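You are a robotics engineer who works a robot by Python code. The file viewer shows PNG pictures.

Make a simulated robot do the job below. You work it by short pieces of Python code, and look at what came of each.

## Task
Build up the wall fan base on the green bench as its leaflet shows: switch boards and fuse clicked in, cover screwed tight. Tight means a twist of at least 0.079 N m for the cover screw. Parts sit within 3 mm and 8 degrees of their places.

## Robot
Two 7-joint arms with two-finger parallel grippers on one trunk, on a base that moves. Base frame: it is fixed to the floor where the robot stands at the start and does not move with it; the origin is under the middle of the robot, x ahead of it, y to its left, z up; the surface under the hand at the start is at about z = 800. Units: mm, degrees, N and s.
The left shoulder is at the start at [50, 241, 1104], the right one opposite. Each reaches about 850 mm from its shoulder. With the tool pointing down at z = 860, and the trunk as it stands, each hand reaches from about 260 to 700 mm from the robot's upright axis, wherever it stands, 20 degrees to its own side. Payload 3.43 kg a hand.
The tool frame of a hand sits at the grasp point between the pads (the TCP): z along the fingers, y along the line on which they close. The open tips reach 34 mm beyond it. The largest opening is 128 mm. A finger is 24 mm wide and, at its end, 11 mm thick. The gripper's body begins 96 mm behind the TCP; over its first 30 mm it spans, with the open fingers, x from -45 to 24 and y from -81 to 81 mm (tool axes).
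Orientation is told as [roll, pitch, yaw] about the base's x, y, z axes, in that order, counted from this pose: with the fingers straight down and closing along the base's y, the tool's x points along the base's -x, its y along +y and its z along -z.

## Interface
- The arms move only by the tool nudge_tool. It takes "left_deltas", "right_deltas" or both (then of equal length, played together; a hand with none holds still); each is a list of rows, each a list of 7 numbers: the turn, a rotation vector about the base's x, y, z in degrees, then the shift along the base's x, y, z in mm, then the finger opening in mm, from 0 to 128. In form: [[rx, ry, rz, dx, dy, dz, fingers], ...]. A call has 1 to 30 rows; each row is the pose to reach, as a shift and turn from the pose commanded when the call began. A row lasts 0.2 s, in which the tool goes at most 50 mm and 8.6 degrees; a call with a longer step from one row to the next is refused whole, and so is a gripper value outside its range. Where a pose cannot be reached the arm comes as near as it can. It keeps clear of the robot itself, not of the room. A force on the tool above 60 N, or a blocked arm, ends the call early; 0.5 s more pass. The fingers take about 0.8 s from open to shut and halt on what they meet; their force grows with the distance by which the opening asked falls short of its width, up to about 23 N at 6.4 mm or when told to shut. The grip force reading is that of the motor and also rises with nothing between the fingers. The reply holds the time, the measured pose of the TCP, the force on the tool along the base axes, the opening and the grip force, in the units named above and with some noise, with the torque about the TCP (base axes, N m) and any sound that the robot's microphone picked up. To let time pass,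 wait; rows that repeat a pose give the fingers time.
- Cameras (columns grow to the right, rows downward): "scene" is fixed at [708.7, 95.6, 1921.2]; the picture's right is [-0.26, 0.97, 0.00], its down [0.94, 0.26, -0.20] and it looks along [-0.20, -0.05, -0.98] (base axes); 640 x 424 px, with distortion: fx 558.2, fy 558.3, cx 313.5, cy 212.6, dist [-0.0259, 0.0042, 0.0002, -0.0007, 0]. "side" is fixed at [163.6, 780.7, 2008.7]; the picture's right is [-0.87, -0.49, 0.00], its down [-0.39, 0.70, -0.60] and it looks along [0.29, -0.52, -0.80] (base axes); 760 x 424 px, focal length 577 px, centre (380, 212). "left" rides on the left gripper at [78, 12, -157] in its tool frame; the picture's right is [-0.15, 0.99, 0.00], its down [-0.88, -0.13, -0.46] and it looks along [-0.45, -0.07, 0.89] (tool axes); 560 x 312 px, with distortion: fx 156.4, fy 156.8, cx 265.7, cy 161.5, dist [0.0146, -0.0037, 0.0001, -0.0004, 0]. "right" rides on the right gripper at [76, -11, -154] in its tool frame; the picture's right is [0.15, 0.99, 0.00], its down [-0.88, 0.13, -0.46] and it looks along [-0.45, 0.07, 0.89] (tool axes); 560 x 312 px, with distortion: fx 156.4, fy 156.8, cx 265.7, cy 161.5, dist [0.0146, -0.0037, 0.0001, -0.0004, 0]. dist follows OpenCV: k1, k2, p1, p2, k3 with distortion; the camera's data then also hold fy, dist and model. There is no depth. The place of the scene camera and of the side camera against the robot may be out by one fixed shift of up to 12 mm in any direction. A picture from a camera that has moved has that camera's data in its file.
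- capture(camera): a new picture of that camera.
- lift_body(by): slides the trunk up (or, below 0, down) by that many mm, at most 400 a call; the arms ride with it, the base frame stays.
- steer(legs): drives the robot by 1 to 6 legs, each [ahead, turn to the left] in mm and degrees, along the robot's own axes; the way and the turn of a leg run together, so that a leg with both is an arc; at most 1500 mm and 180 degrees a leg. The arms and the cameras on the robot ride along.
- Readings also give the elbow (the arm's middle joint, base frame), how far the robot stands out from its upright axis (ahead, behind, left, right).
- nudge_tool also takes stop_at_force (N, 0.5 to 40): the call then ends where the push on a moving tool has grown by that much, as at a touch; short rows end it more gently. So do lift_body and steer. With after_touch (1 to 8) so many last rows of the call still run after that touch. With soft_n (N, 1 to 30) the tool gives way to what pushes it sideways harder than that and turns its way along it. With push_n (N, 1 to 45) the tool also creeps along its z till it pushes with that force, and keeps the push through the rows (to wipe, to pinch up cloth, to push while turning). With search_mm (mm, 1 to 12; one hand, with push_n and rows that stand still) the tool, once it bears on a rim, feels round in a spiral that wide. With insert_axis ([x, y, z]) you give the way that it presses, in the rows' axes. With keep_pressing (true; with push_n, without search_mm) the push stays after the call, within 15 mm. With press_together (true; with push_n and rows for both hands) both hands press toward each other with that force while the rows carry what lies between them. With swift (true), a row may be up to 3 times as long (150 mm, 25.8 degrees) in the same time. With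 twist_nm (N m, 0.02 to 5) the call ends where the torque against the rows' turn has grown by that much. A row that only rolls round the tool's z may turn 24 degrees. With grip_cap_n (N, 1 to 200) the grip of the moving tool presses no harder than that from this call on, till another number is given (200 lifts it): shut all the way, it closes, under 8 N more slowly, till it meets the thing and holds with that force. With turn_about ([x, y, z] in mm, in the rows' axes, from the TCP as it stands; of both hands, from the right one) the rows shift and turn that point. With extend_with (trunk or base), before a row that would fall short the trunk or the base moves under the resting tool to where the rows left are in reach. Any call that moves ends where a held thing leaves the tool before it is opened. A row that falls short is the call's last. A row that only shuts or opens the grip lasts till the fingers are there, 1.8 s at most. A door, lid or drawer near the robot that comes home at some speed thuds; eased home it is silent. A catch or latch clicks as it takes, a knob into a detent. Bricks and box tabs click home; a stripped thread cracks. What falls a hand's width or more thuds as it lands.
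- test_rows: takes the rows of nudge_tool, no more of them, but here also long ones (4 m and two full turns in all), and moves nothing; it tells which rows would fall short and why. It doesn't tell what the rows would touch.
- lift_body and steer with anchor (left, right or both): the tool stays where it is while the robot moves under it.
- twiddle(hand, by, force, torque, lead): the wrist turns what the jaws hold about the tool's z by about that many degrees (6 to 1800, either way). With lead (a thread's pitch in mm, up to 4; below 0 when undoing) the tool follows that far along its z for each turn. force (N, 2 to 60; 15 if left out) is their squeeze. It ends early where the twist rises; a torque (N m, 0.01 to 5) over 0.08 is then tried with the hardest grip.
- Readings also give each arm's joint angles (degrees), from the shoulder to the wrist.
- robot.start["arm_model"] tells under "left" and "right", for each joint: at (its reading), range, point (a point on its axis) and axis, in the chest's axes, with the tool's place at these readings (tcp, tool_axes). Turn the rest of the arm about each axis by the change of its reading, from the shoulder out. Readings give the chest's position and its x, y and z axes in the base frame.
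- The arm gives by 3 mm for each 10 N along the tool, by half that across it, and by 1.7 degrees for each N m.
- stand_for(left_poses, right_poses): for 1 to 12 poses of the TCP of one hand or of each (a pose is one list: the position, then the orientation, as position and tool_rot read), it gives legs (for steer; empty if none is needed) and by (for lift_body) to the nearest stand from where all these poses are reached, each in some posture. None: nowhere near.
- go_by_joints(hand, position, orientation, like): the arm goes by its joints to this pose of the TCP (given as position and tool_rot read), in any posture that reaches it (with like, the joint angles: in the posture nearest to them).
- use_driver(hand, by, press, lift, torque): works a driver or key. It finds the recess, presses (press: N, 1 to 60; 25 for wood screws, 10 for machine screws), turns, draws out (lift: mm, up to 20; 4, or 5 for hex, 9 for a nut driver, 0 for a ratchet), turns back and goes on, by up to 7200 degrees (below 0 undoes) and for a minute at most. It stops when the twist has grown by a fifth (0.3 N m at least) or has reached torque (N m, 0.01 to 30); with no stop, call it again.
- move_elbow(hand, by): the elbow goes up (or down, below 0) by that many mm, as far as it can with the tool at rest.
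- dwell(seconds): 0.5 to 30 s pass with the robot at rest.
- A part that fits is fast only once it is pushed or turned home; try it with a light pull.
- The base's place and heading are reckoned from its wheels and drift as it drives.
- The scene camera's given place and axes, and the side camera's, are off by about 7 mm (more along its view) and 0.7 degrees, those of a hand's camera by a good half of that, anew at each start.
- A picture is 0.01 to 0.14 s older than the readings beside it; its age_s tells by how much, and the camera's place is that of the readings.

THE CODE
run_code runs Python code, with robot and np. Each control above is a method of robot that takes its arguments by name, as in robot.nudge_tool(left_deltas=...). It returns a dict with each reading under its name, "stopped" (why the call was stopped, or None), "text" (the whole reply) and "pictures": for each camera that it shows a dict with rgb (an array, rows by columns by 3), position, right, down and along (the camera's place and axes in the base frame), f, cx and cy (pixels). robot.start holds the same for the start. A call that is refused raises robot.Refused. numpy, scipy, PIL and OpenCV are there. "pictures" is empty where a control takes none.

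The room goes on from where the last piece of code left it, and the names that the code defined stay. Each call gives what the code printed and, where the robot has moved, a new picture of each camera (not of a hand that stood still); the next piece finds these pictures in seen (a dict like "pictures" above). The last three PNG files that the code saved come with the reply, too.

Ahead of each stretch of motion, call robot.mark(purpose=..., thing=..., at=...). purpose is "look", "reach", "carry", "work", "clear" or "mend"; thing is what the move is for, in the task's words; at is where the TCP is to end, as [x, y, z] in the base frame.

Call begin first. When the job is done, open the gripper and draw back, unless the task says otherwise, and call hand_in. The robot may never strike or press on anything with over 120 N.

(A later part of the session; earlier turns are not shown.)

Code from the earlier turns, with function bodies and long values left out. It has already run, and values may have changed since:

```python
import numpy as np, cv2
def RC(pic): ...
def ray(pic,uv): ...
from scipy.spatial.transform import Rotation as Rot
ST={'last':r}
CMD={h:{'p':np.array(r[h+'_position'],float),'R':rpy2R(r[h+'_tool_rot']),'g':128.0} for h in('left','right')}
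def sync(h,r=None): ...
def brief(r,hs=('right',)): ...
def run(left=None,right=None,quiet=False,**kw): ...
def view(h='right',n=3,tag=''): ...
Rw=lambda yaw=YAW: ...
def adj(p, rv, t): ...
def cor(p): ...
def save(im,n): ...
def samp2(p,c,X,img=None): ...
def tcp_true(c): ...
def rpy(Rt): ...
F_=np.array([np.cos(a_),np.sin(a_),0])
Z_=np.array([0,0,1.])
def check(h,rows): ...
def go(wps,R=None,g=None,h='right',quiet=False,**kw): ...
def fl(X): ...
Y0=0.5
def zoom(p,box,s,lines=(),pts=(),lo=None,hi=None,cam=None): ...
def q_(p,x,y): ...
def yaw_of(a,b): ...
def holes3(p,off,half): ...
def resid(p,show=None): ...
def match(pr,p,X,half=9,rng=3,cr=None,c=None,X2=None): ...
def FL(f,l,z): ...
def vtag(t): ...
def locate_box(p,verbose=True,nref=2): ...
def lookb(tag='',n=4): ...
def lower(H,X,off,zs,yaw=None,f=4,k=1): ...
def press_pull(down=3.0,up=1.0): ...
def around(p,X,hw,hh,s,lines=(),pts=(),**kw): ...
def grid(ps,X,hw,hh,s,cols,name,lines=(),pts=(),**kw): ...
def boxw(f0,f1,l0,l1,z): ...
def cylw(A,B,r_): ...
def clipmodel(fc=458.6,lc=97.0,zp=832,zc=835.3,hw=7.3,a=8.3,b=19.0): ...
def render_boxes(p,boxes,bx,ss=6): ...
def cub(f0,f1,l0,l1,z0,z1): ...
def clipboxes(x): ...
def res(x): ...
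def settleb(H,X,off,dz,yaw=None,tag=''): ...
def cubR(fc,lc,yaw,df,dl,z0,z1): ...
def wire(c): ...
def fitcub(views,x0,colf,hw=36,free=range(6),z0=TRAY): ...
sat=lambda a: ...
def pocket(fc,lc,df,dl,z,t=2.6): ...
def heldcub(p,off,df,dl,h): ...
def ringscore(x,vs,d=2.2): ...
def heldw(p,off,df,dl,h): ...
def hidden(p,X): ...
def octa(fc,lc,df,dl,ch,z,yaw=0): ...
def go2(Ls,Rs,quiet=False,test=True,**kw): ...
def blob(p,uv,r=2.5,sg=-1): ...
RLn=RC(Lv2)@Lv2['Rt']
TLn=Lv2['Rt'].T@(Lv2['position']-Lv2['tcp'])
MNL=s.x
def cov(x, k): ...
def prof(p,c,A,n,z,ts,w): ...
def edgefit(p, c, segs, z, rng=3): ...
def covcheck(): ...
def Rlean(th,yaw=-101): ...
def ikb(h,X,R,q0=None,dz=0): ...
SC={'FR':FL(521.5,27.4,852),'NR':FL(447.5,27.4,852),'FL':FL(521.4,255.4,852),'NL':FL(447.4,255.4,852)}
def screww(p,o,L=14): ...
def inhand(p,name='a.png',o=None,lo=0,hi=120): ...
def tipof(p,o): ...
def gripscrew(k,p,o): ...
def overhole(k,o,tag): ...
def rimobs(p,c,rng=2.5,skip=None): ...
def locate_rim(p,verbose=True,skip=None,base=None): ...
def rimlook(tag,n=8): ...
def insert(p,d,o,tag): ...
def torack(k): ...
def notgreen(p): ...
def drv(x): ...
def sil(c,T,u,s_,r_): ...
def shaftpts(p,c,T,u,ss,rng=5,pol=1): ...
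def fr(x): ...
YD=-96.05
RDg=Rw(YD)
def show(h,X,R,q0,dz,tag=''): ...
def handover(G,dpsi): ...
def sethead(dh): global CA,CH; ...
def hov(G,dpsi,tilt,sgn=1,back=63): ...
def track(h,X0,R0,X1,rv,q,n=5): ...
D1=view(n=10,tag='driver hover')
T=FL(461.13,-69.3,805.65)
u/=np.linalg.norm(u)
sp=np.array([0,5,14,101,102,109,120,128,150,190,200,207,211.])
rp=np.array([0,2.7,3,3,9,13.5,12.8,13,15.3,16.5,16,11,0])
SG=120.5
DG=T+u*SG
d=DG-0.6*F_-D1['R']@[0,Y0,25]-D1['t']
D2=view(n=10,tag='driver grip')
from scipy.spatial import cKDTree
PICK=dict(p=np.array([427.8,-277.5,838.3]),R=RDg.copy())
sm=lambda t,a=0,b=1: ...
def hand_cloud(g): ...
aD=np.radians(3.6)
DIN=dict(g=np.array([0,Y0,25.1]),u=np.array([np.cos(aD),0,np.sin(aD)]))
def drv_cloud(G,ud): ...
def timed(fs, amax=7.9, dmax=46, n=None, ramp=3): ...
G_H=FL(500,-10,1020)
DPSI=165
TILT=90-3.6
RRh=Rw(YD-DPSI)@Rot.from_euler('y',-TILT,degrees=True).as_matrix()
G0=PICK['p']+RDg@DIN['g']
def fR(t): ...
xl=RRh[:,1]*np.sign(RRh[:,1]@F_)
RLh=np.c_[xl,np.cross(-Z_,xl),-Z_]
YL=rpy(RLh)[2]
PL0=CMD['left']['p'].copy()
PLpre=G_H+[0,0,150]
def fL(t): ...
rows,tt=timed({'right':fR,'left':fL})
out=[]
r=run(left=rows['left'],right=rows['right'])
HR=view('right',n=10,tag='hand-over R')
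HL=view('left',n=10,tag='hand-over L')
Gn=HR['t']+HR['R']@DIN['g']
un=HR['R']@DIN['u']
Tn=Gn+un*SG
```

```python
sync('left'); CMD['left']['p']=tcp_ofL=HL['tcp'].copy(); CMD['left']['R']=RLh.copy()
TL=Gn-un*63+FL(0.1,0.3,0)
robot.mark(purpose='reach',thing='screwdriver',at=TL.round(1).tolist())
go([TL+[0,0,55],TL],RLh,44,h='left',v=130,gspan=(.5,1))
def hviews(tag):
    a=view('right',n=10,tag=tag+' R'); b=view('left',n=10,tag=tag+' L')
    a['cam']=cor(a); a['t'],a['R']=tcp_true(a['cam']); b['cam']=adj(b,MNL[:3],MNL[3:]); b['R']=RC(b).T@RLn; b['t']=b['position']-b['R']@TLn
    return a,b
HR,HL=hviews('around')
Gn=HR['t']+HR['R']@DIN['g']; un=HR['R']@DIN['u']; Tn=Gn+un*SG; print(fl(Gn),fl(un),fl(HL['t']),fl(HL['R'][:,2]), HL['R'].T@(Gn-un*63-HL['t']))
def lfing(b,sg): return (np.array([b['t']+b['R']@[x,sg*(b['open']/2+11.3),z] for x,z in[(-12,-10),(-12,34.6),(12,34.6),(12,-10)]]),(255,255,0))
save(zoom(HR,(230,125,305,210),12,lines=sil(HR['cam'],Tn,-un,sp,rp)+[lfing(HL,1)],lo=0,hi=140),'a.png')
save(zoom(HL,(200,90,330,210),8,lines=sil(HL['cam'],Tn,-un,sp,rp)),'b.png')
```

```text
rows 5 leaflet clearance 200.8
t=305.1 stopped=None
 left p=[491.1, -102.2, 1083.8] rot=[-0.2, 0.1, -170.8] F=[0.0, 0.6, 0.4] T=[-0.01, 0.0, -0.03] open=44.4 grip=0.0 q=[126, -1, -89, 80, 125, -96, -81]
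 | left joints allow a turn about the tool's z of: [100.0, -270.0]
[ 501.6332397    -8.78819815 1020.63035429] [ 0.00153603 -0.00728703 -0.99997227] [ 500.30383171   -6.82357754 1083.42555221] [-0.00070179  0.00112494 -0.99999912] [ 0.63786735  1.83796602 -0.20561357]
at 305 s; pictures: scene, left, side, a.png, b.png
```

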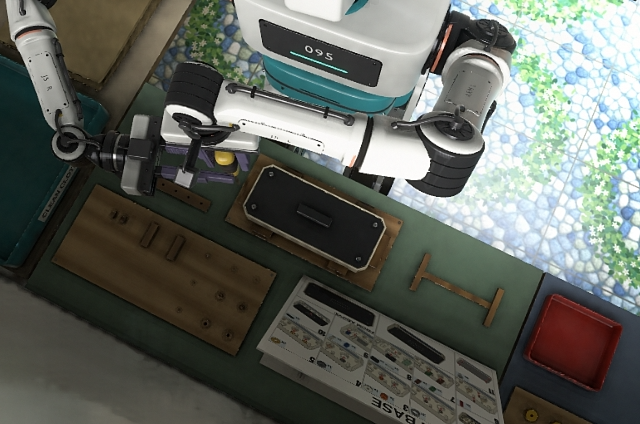

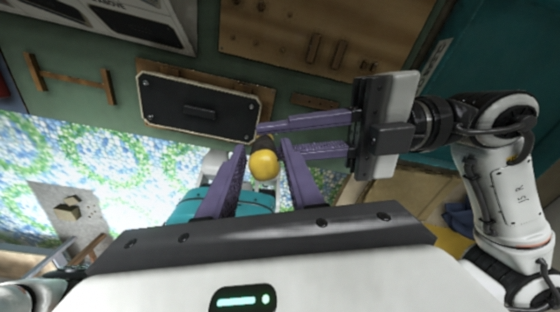

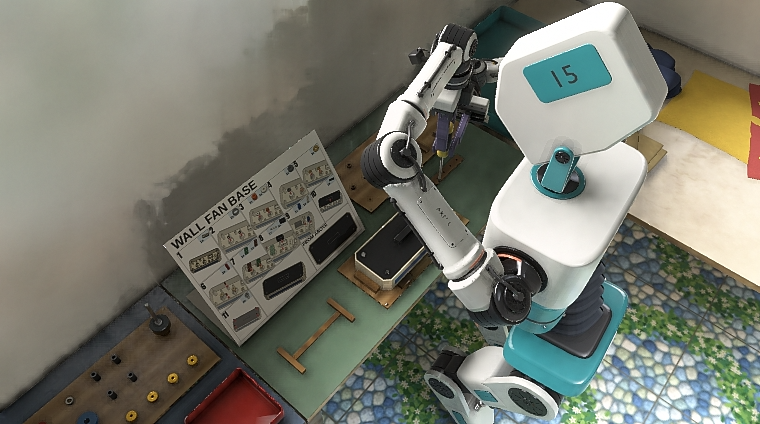

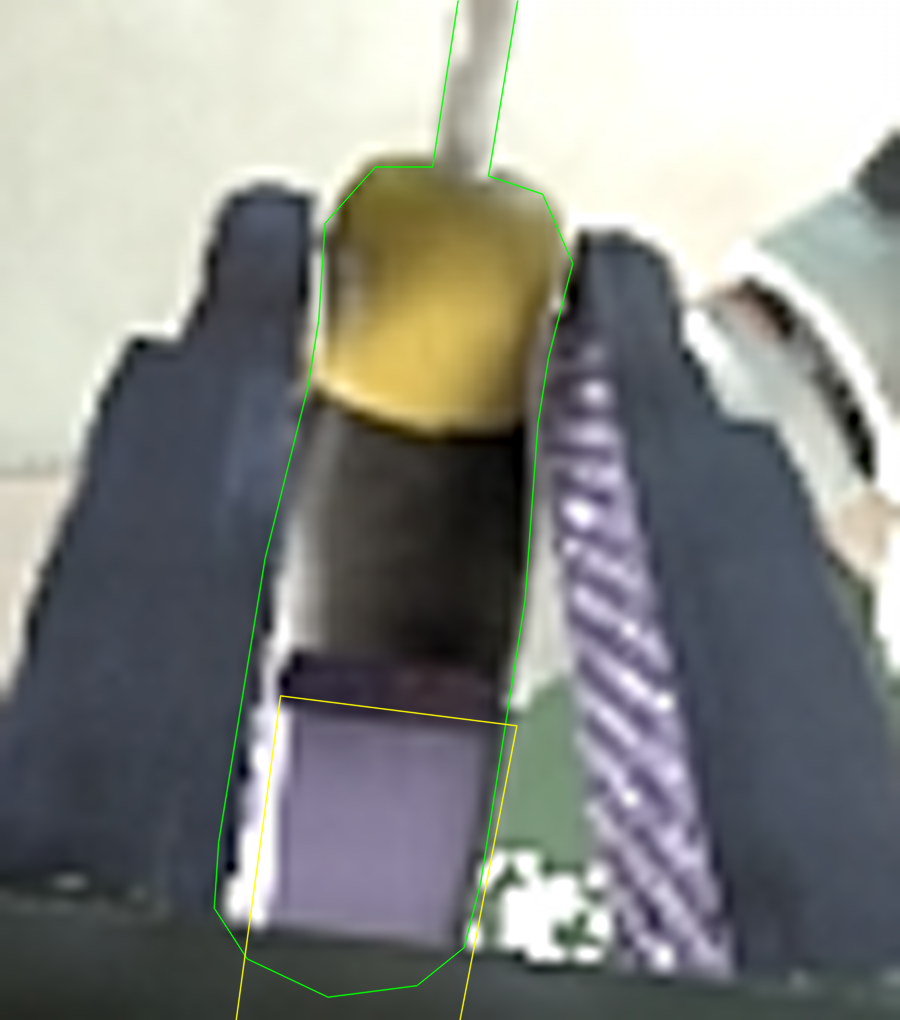

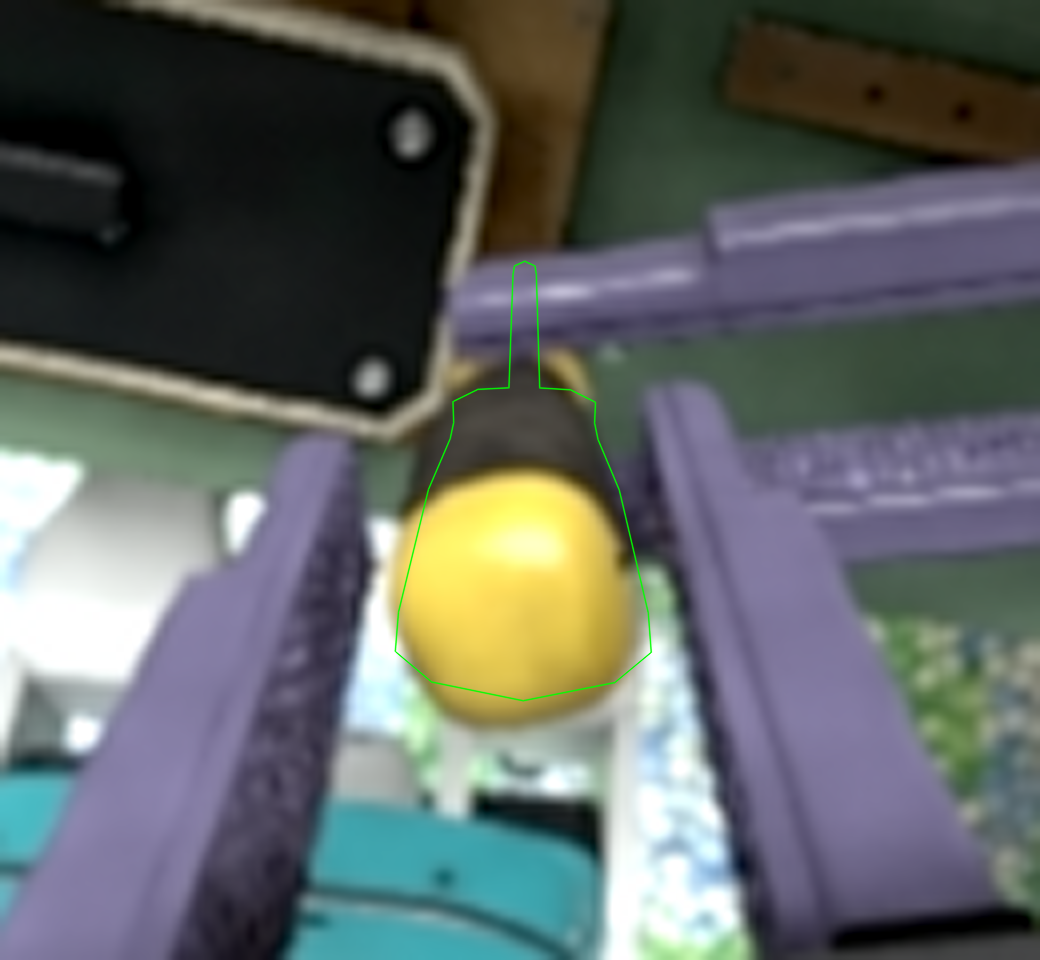

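```python
d=HL['R']@[0.2,0.7,0]
r=run(left=[[0,0,0,*d,38],[0,0,0,*d,0],[0,0,0,*d,0],[0,0,0,*d,0]]); brief(r,('right',))
HR,HL=hviews('both hold')
Gn=HR['t']+HR['R']@DIN['g']; un=HR['R']@DIN['u']; Tn=Gn+un*SG; print(fl(Gn),fl(un),fl(HL['t']),fl(HL['R'][:,2]), HL['R'].T@(Gn-un*63-HL['t']),HL['R'].T@(Tn-HL['t']))
HAND=dict(tr=HR['t'].copy(),tl=HL['t'].copy())
save(zoom(HR,(190,10,350,215),5,lines=sil(HR['cam'],Tn,-un,sp,rp)+[lfing(HL,1)]),'a.png')
save(zoom(HL,(200,90,330,210),8,lines=sil(HL['cam'],Tn,-un,sp,rp)),'b.png')
```

```text
t=306.6 stopped=None
 left p=[491.4, -102.9, 1083.3] rot=[-0.1, 0.0, -170.8] F=[-0.5, 0.2, -0.8] T=[0.01, -0.02, -0.01] open=29.0 grip=22.9 q=[125, -1, -89, 80, 125, -96, -82]
 | left_mean force: [-0.3, -0.35, 0.0] | right_mean force: [-0.06, 0.08, -0.77] | left joints allow a turn about the tool's z of: [100.0, -270.0]
t=306.6 stopped=None
 right p=[495.5, -129.1, 1022.5] rot=[0.6, -85.9, 98.3] F=[0.5, 0.5, -0.1] T=[-0.02, 0.0, -0.01] open=27.0 grip=23.4 q=[82, 67, -92, 110, -7, 62, 84]
 | left_mean force: [-0.3, -0.35, 0.0] | right_mean force: [-0.06, 0.08, -0.77] | left joints allow a turn about the tool's z of: [100.0, -270.0]
[ 501.48309428   -8.66456127 1020.65766252] [ 0.00092057 -0.00680076 -0.99997645] [ 502.02840678   -6.29298841 1082.47814405] [-0.00026143  0.00200418 -0.99999796] [-1.23437748  1.61468755 -1.18176912] [ -1.58649616   3.20639373 182.31098955]
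at 307 s; pictures: scene, left, side, a.png, b.png
```

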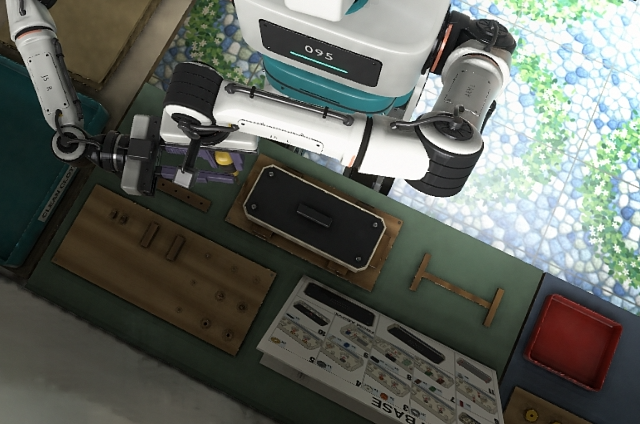

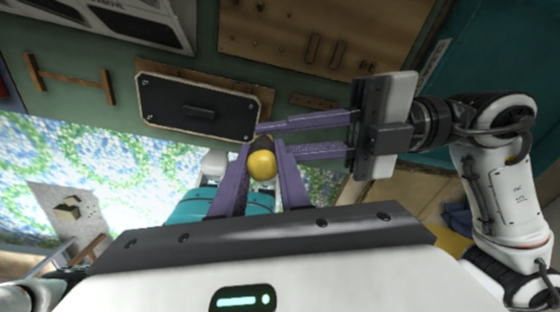

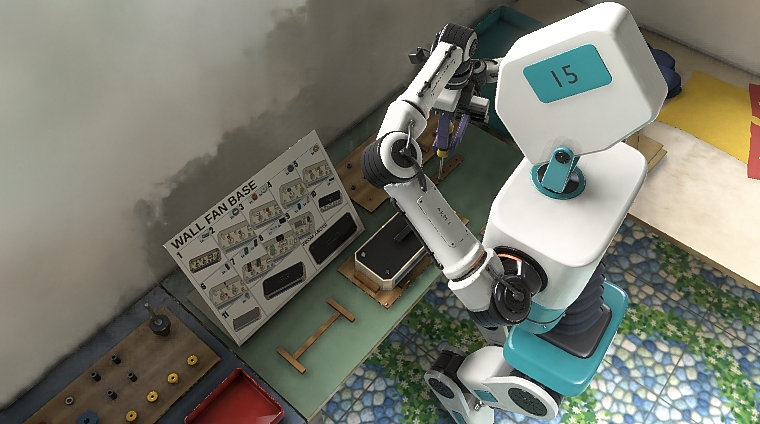

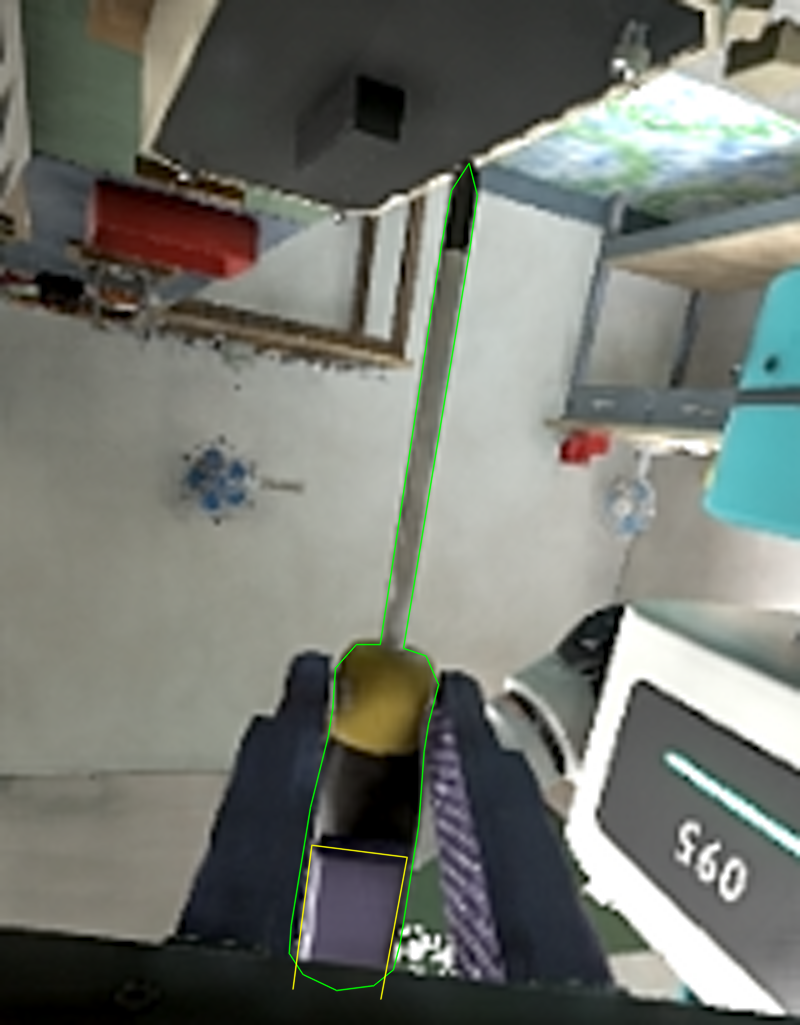

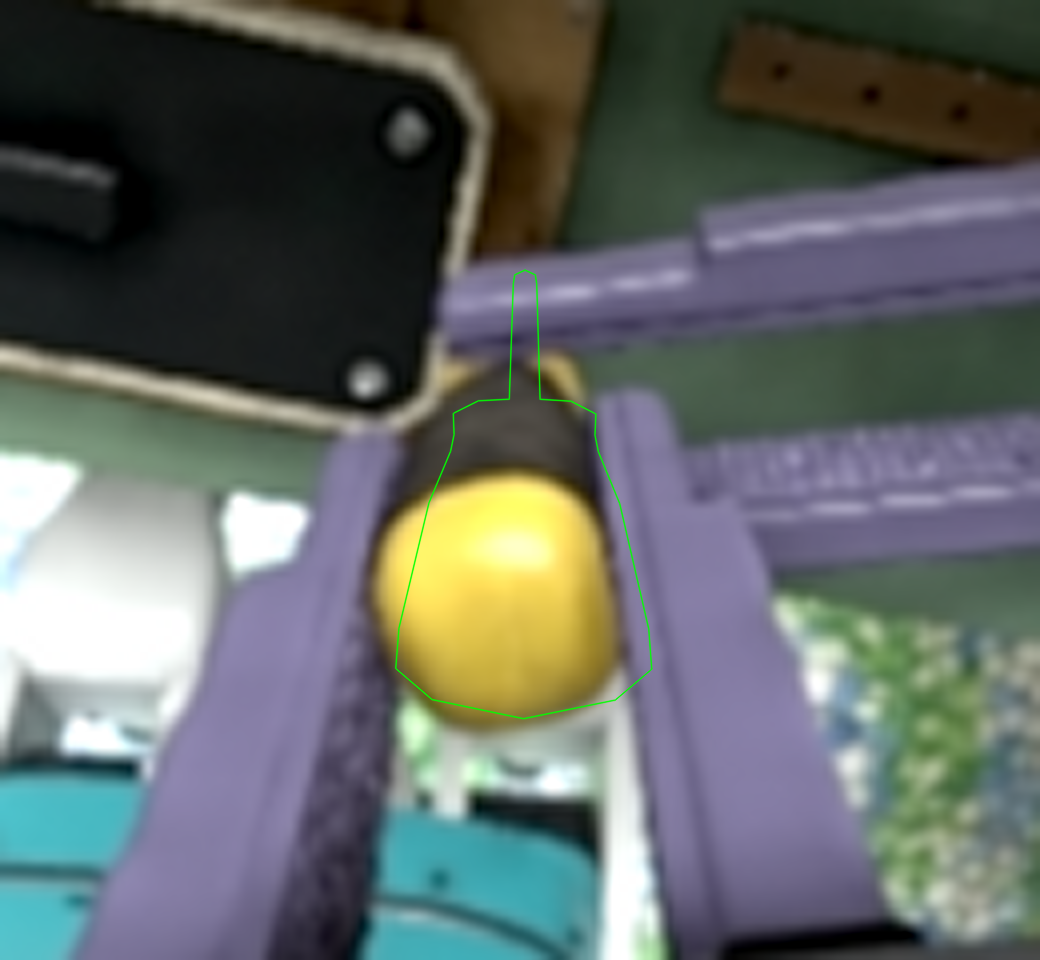

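```python
CMD['right']['p']=HR['t'].copy(); CMD['right']['R']=RRh.copy()
CMD['left']['p']=(HL['t']+np.array(r['left_position']))/2
robot.mark(purpose='clear',thing='screwdriver',at=FL(512,-72,955).round(1).tolist())
run(right=[[0,0,0,0,0,0,36],[0,0,0,0,0,0,44]],quiet=True)
PR0=CMD['right']['p'].copy(); PRw=FL(514,-72,955); zr=RRh[:,2]
TIP=np.array([0,0,183.0])
PL0=CMD['left']['p'].copy(); PL1=SC['FR']*[1,1,0]+[0,0,859+9+TIP[2]]
def fR(t): return PR0-zr*42*sm(t,0,.5)+(PRw-PR0+zr*42)*sm(t,.3,1),RRh,44
def fL(t): return PL0+(PL1-PL0)*sm(t,.4,1),RLh,0
rows,tt=timed({'right':fR,'left':fL},dmax=20)
tr=robot.test_rows(left_deltas=rows['left'].tolist(),right_deltas=rows['right'].tolist())['text']; print(len(tt),tr)
robot.mark(purpose='reach',thing='cover screw',at=PL1.round(1).tolist())
if 'every row' in tr: r=run(left=rows['left'],right=rows['right'])
HR,HL=hviews('over FR')
save(zoom(HR,(200,30,360,170),7),'a.png'); save(zoom(HL,(200,90,330,190),9),'b.png')
```

```text
9 every row is in reach
t=310.2 stopped=None
 left p=[515.9, -72.8, 1052.3] rot=[-0.2, 0.0, -170.8] F=[-0.3, -1.1, -0.8] T=[-0.02, 0.02, 0.02] open=29.0 grip=23.8 q=[122, 5, -92, 86, 122, -92, -84]
 right p=[490.9, -170.2, 953.3] rot=[0.5, -86.1, 98.1] F=[-0.1, 0.2, 0.4] T=[0.02, 0.02, -0.02] open=44.2 grip=0.0 q=[73, 69, -93, 103, -8, 69, 73]
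 | left joints allow a turn about the tool's z of: [90.0, -280.0] | right joints allow a turn about the tool's z of: [120.0, -290.0]
at 310 s; pictures: scene, right, left, side, a.png, b.png
```

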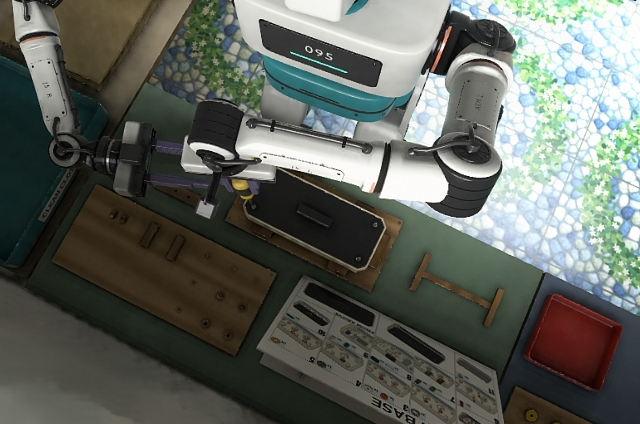

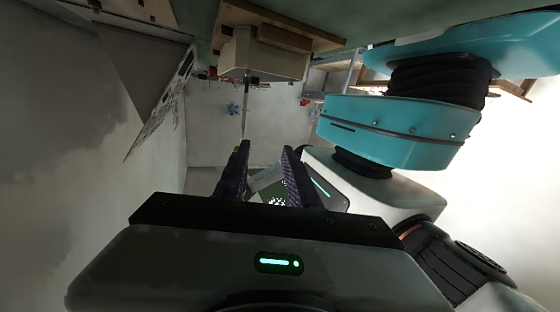

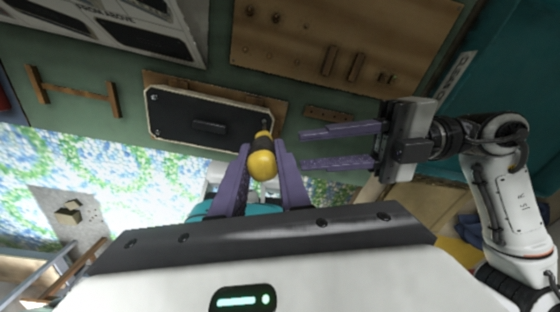

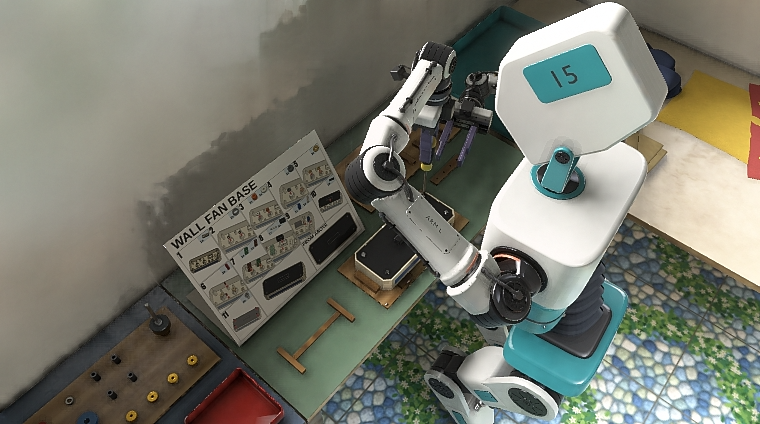

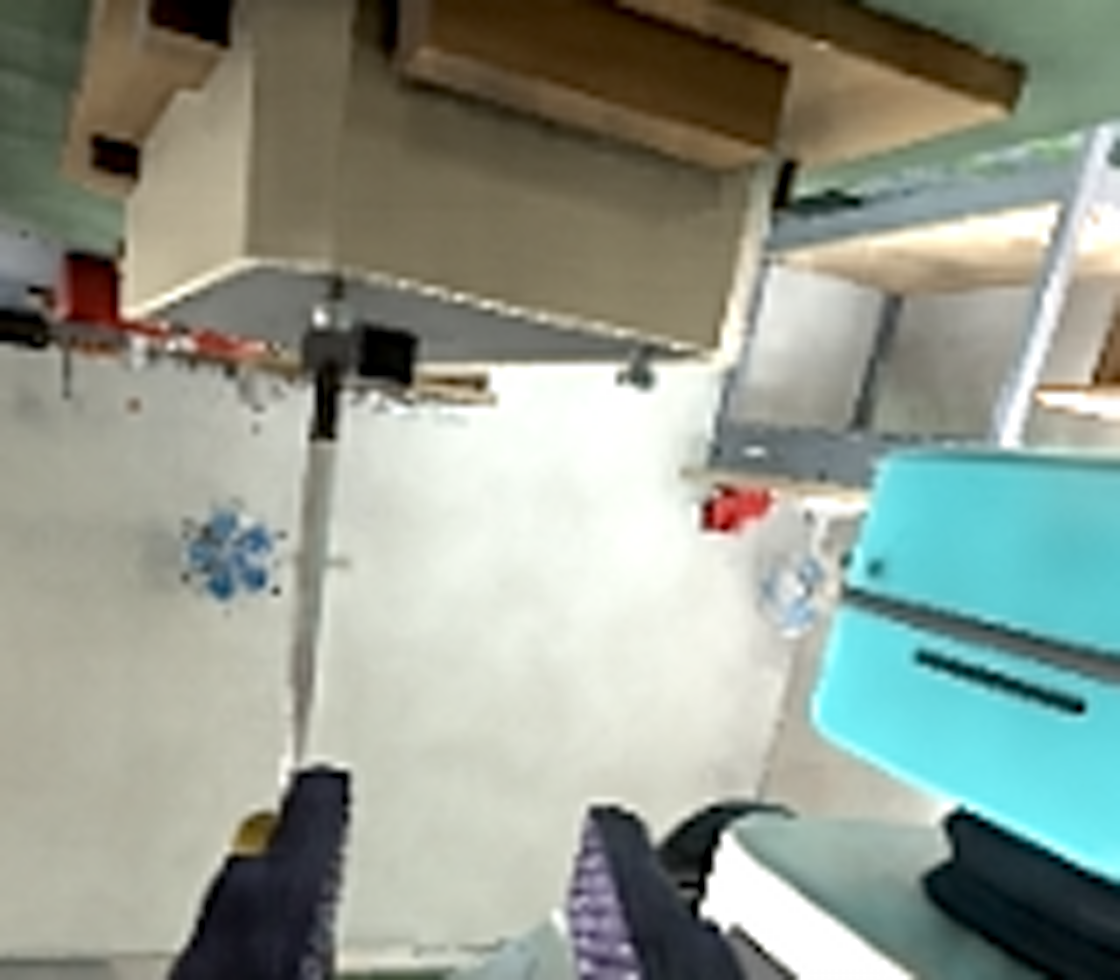

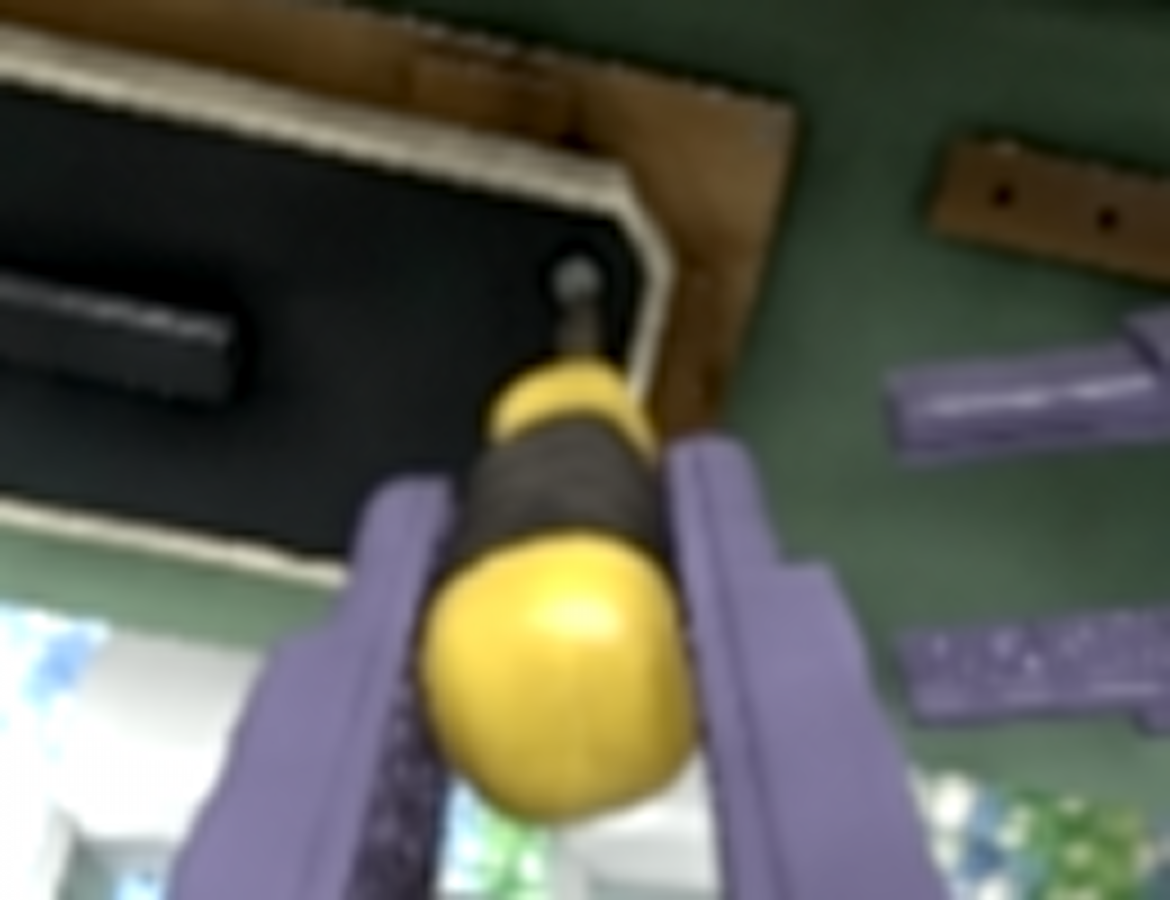

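```python
def intool(b,uv,z):
    v=b['R'].T@ray(b['cam'],np.array(uv,float)); c=b['R'].T@(b['cam']['position']-b['t']); return c+v*(z-c[2])/v[2]
def tprof(b,z,w=4):
    ys=np.arange(-9,9.01,.1); P=b['t']+ys[:,None,None]*b['R'][:,1]+(z+np.linspace(-w,w,5))[None,:,None]*b['R'][:,2]
    v=samp2(b,b['cam'],P,b['rgbf'].mean(2)).mean(1); k=np.clip(v-(v.max()+np.percentile(v,10))/2,0,None); return round((k*ys).sum()/k.sum(),2),round(v.max()),round(v.min())
print([(z,tprof(HL,z)) for z in(135,145,155,165)])
uvh=blob(HL,(200+575/9-.5,90+275/9-.5),2.6,1); print(uvh,'head in left tool',intool(HL,uvh,HL['t'][2]-858.5).round(2),fl(HL['t']))
# side view: resample on the upright plane through the screw
def sideview(a,X,name,hw=22,z0=845,z1=905,s=14,lo=0,hi=170):
    v=X-a['cam']['position']; v[2]=0; v/=np.linalg.norm(v); n=np.cross(v,Z_)
    xs=np.arange(-hw,hw,1/s); zs=np.arange(z1,z0,-1/s); P=X*[1,1,0]+xs[None,:,None]*n+zs[:,None,None]*Z_
    im=np.stack([samp2(a,a['cam'],P,a['rgbf'][...,k]) for k in range(3)],-1); im=np.ascontiguousarray(np.clip((im-lo)/(hi-lo)*255,0,255).astype(np.uint8))
    for z in range(int(z0),int(z1),5): y=int((z1-z)*s); cv2.line(im,(0,y),(20,y),(255,0,0),1); cv2.putText(im,str(z),(22,y+4),0,.4,(255,0,0),1)
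    for x in range(-20,21,2): cv2.line(im,(int((x+hw)*s),0),(int((x+hw)*s),12 if x else 30),(255,0,0),1)
    if name: save(im,name)
    print('right in picture =',fl(n).round(2)); return im
im=np.hstack([sideview(HR,SC['FR'],None),sideview(HR,SC['NR'],None)]); save(im,'a.png')
```

```text
[(135, (np.float64(0.22), 57, 21)), (145, (np.float64(0.78), 46, 21)), (155, (np.float64(0.85), 43, 22)), (165, (np.float64(1.21), 38, 22))]
[263.61352625 120.57541155] head in left tool [  1.82   0.44 193.94] [ 521.47098386   26.656428   1052.4427819 ]
right in picture = [ 0.97  0.23 -0.  ]
right in picture = [ 0.88  0.47 -0.  ]
at 310 s; pictures: a.png
```

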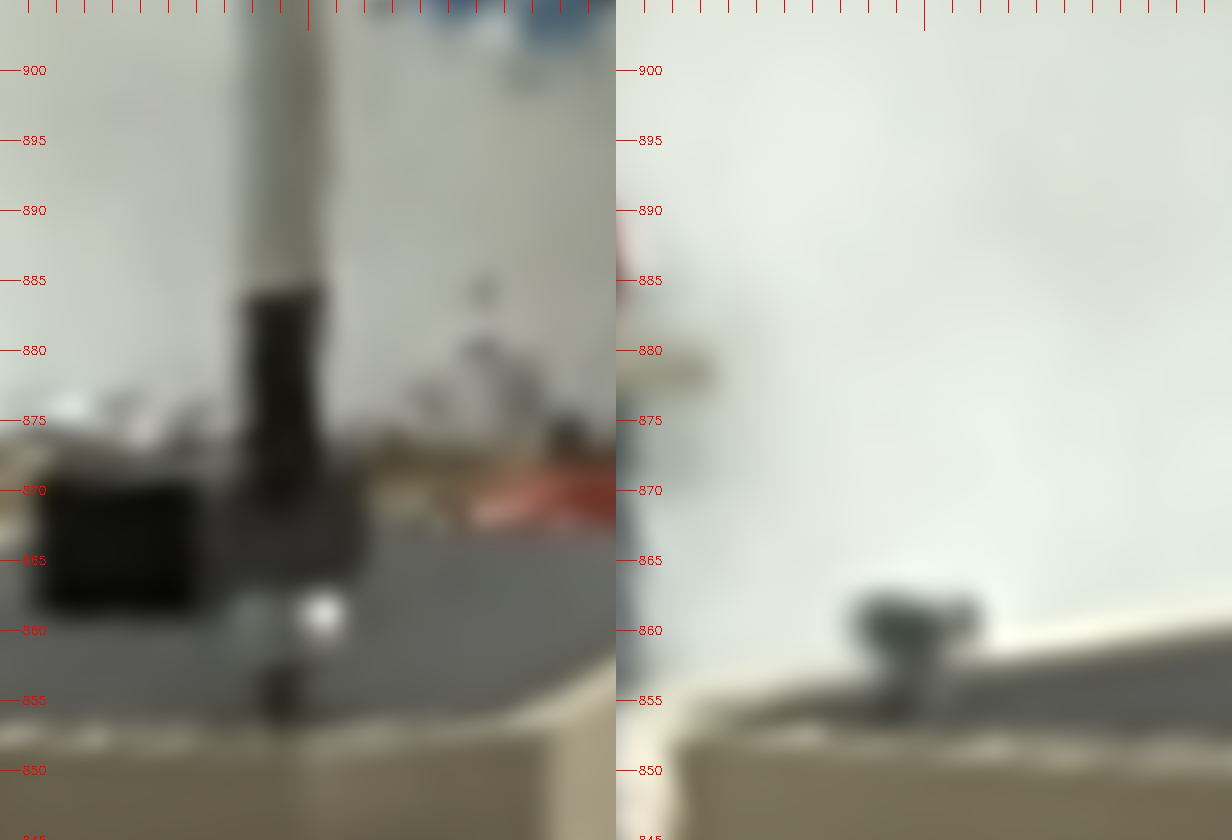

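```python
d=HL['R']@[0,-0.9,1.0]
run(left=[[0,0,0,*d,0]]*1,quiet=True)
robot.mark(purpose='work',thing='cover screw',at=(PL1-[0,0,12]).round(1).tolist())
def drive(by,torque,press=10,lift=4):
    r=robot.use_driver(hand='left',by=by,press=press,lift=lift,torque=torque); ST['last']=r; sync('left'); brief(r,('left',)); return r
r=drive(720,0.12)
HR,HL=hviews('FR 720')
im=np.hstack([sideview(HR,SC['FR'],None),sideview(HR,SC['NR'],None)]); save(im,'a.png')
```

```text
t=363.6 stopped=None
 left p=[517.1, -72.2, 1042.4] rot=[-0.1, 0.4, 159.2] F=[0.5, -0.5, -1.2] T=[-0.09, -0.01, 0.01] open=29.0 grip=23.0 q=[104, 3, -73, 88, 104, -108, -106]
 | turned: 719.0
right in picture = [ 0.97  0.23 -0.  ]
right in picture = [ 0.88  0.47 -0.  ]
at 364 s; pictures: scene, left, side, a.png
```

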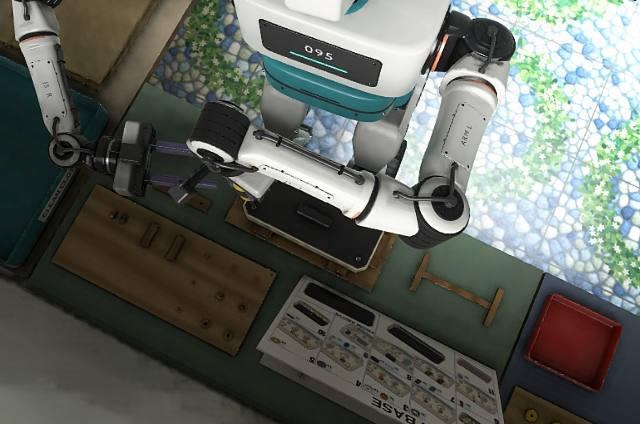

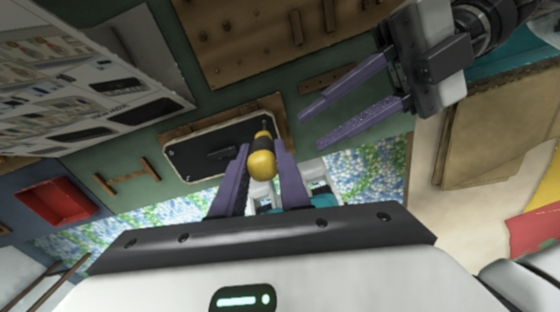

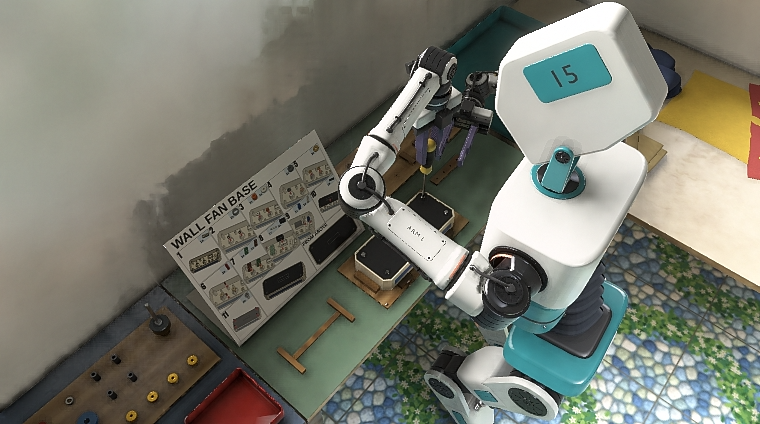

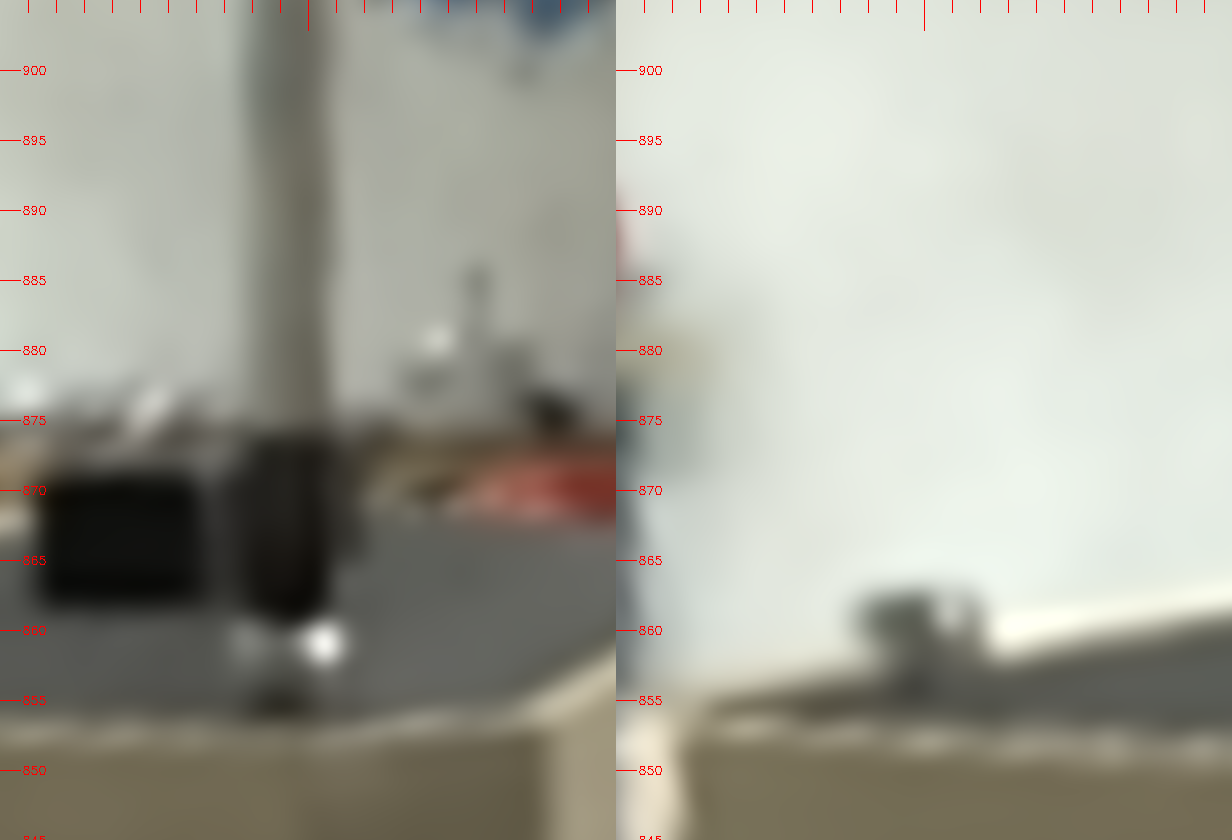

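```python
r=drive(1080,0.12)
print(r['text'])
HR,HL=hviews('FR tight')
im=np.hstack([sideview(HR,SC['FR'],None),sideview(HR,SC['NR'],None)]); save(im,'a.png')
```

```text
t=402.4 stopped=the twist has grown
 left p=[516.3, -73.3, 1038.9] rot=[0.0, 0.3, -39.9] F=[-0.6, -0.2, 0.8] T=[-0.06, 0.02, 0.01] open=29.0 grip=23.4 q=[123, 5, -95, 88, 123, -90, 47]
 | turned: 758.0 | stopped: the twist has grown
t: 402.4
left_position: [516.3, -73.3, 1038.9]
left_tool_rot: [0.0, 0.3, -39.9]
left_force: [-0.6, -0.2, 0.8]
left_wrist_torque: [-0.06, 0.02, 0.01]
left_opening: 29.0
left_grasp_force: 23.4
left_joint angles: [122.8, 4.9, -95.1, 87.6, 122.8, -89.8, 47.0]
left_elbow: [485.7, 225.5, 1264.9]
right_position: [490.1, -169.2, 954.7]
right_tool_rot: [0.7, -86.0, 98.0]
right_force: [-0.8, -0.1, 0.4]
right_wrist_torque: [-0.03, 0.03, 0.0]
right_opening: 44.2
right_grasp_force: 0.1
right_joint angles: [73.5, 69.1, -93.3, 103.2, -8.1, 68.6, 73.6]
right_elbow: [267.7, -528.5, 1059.2]
trunk travel left (down, up): [-270.0, 131.0]
robot x, y, heading: [152.7, 12.2, -5.7]
stands out: [466.0, 280.0, 302.0, 586.0]
chest position: [149.5, 10.5, 1099.2]
chest axes: [[0.9948, -0.1018, 0.0], [0.1018, 0.9948, 0.0], [0.0, 0.0, 1.0]]
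turned: 758.0
stopped: the twist has grown
right in picture = [ 0.97  0.23 -0.  ]
right in picture = [ 0.88  0.47 -0.  ]
at 402 s; pictures: scene, left, side, a.png
```

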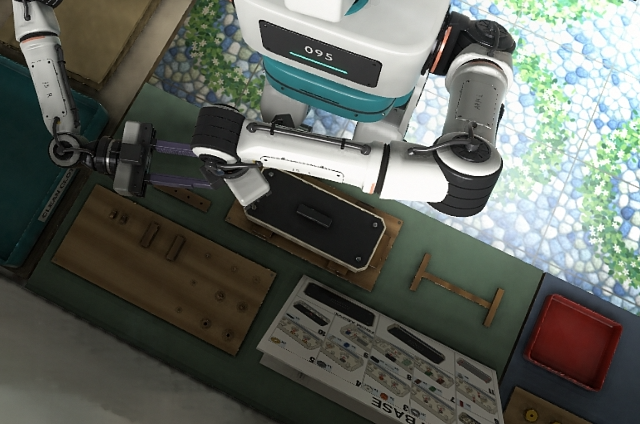

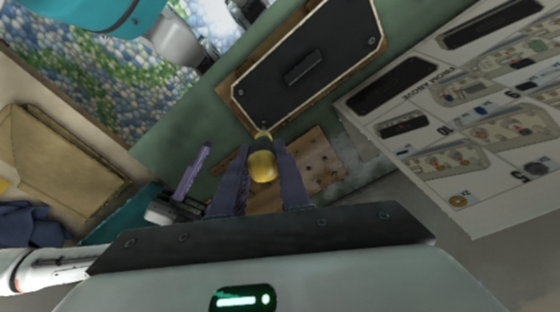

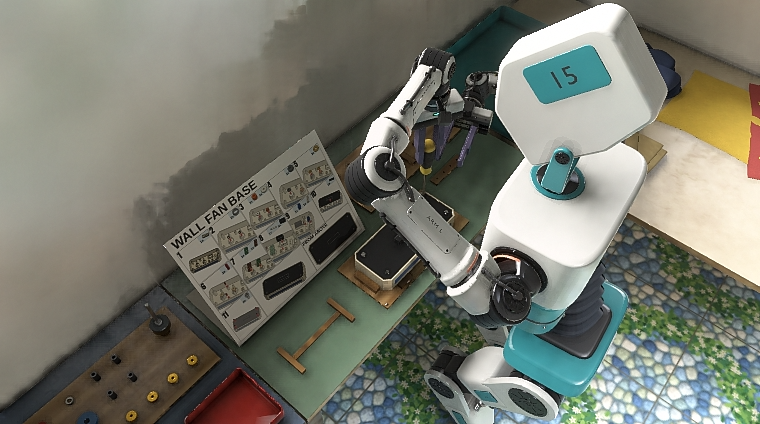

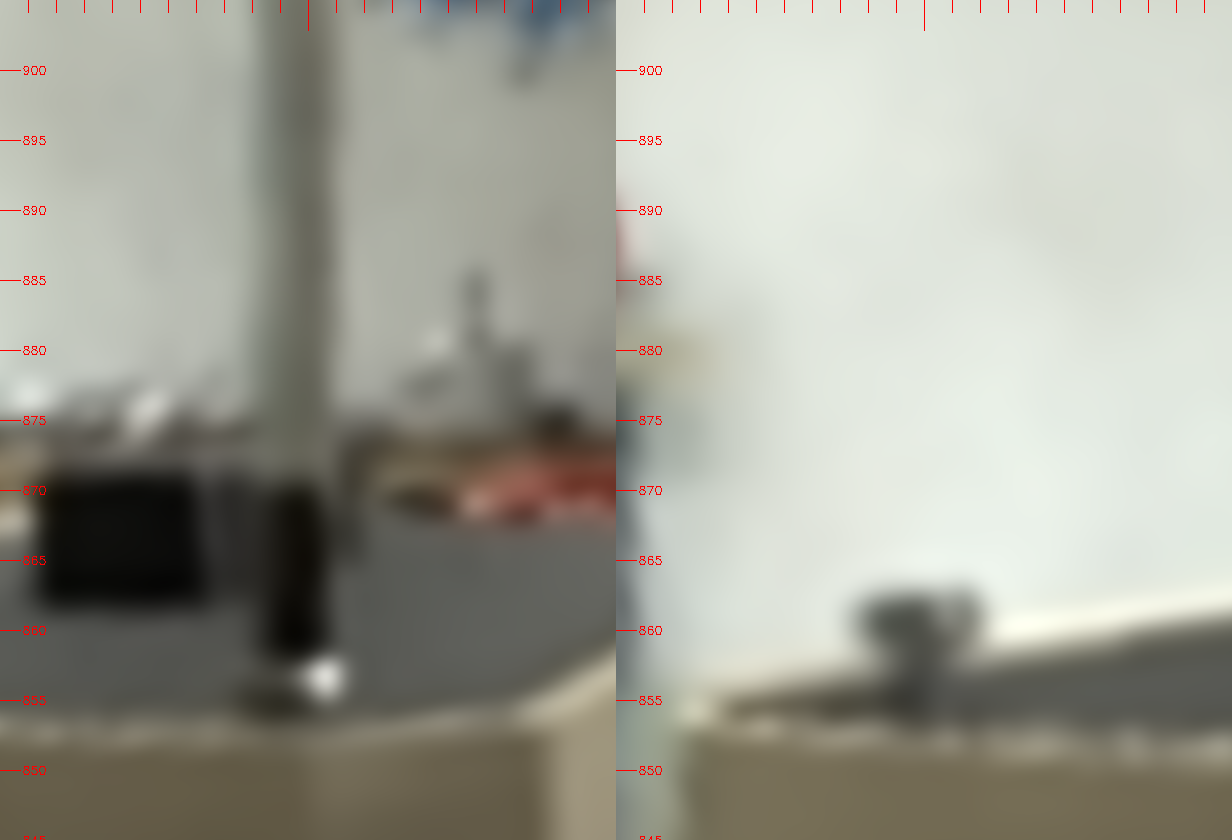

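```python
def tq(n=12):
    v=[]
    for i in range(n):
        q=robot.capture(camera='left'); v.append(q['left_wrist_torque']+q['left_force']+q['left_tool_rot'][2:])
    v=np.array(v); return v.mean(0).round(3),v.std(0).round(3)
try: print(tq())
except Exception as e: print('no readings',e, robot.capture(camera='left')['text'])
```

```text
no readings 'left_wrist_torque' taken
at 402 s; pictures: none, as the robot has not moved
```

```python
def tq(n=5):
    v=[]
    for i in range(n):
        q=robot.dwell(seconds=0.5); v.append(q['left_wrist_torque']+q['left_force']+q['left_tool_rot'][2:])
    ST['last']=q; v=np.array(v); print('T,F,yaw',v.mean(0).round(3),'sd',v.std(0).round(3)); return v.mean(0)
rows=[[0,0,0,0,0,0,0]]*5+[[0,0,-a,0,0,0,0] for a in np.arange(1,25.1,1.0)]
r=run(left=rows,push_n=10,twist_nm=0.12,keep_pressing=True)
v=tq()
```

```text
t=406.1 stopped=stopped in row 16 (left hand): the torque grew by the amount asked; the commanded pose is now the measured one
 left p=[516.4, -73.3, 1038.9] rot=[0.0, 0.2, -49.1] F=[0.4, 1.0, 0.6] T=[0.03, -0.05, 0.03] open=29.0 grip=22.5 q=[121, 5, -93, 88, 121, -91, 39]
 | left joints allow a turn about the tool's z of: [220.0, -160.0] | stopped in row 16 (left hand): the torque grew by the amount asked; the commanded pose is now the measured one
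T,F,yaw [  0.014   0.002   0.026  -0.16   -0.08   -0.02  -49.02 ] sd [0.014 0.019 0.014 0.273 0.614 0.527 0.04 ]
at 409 s; pictures: scene, left, side
```

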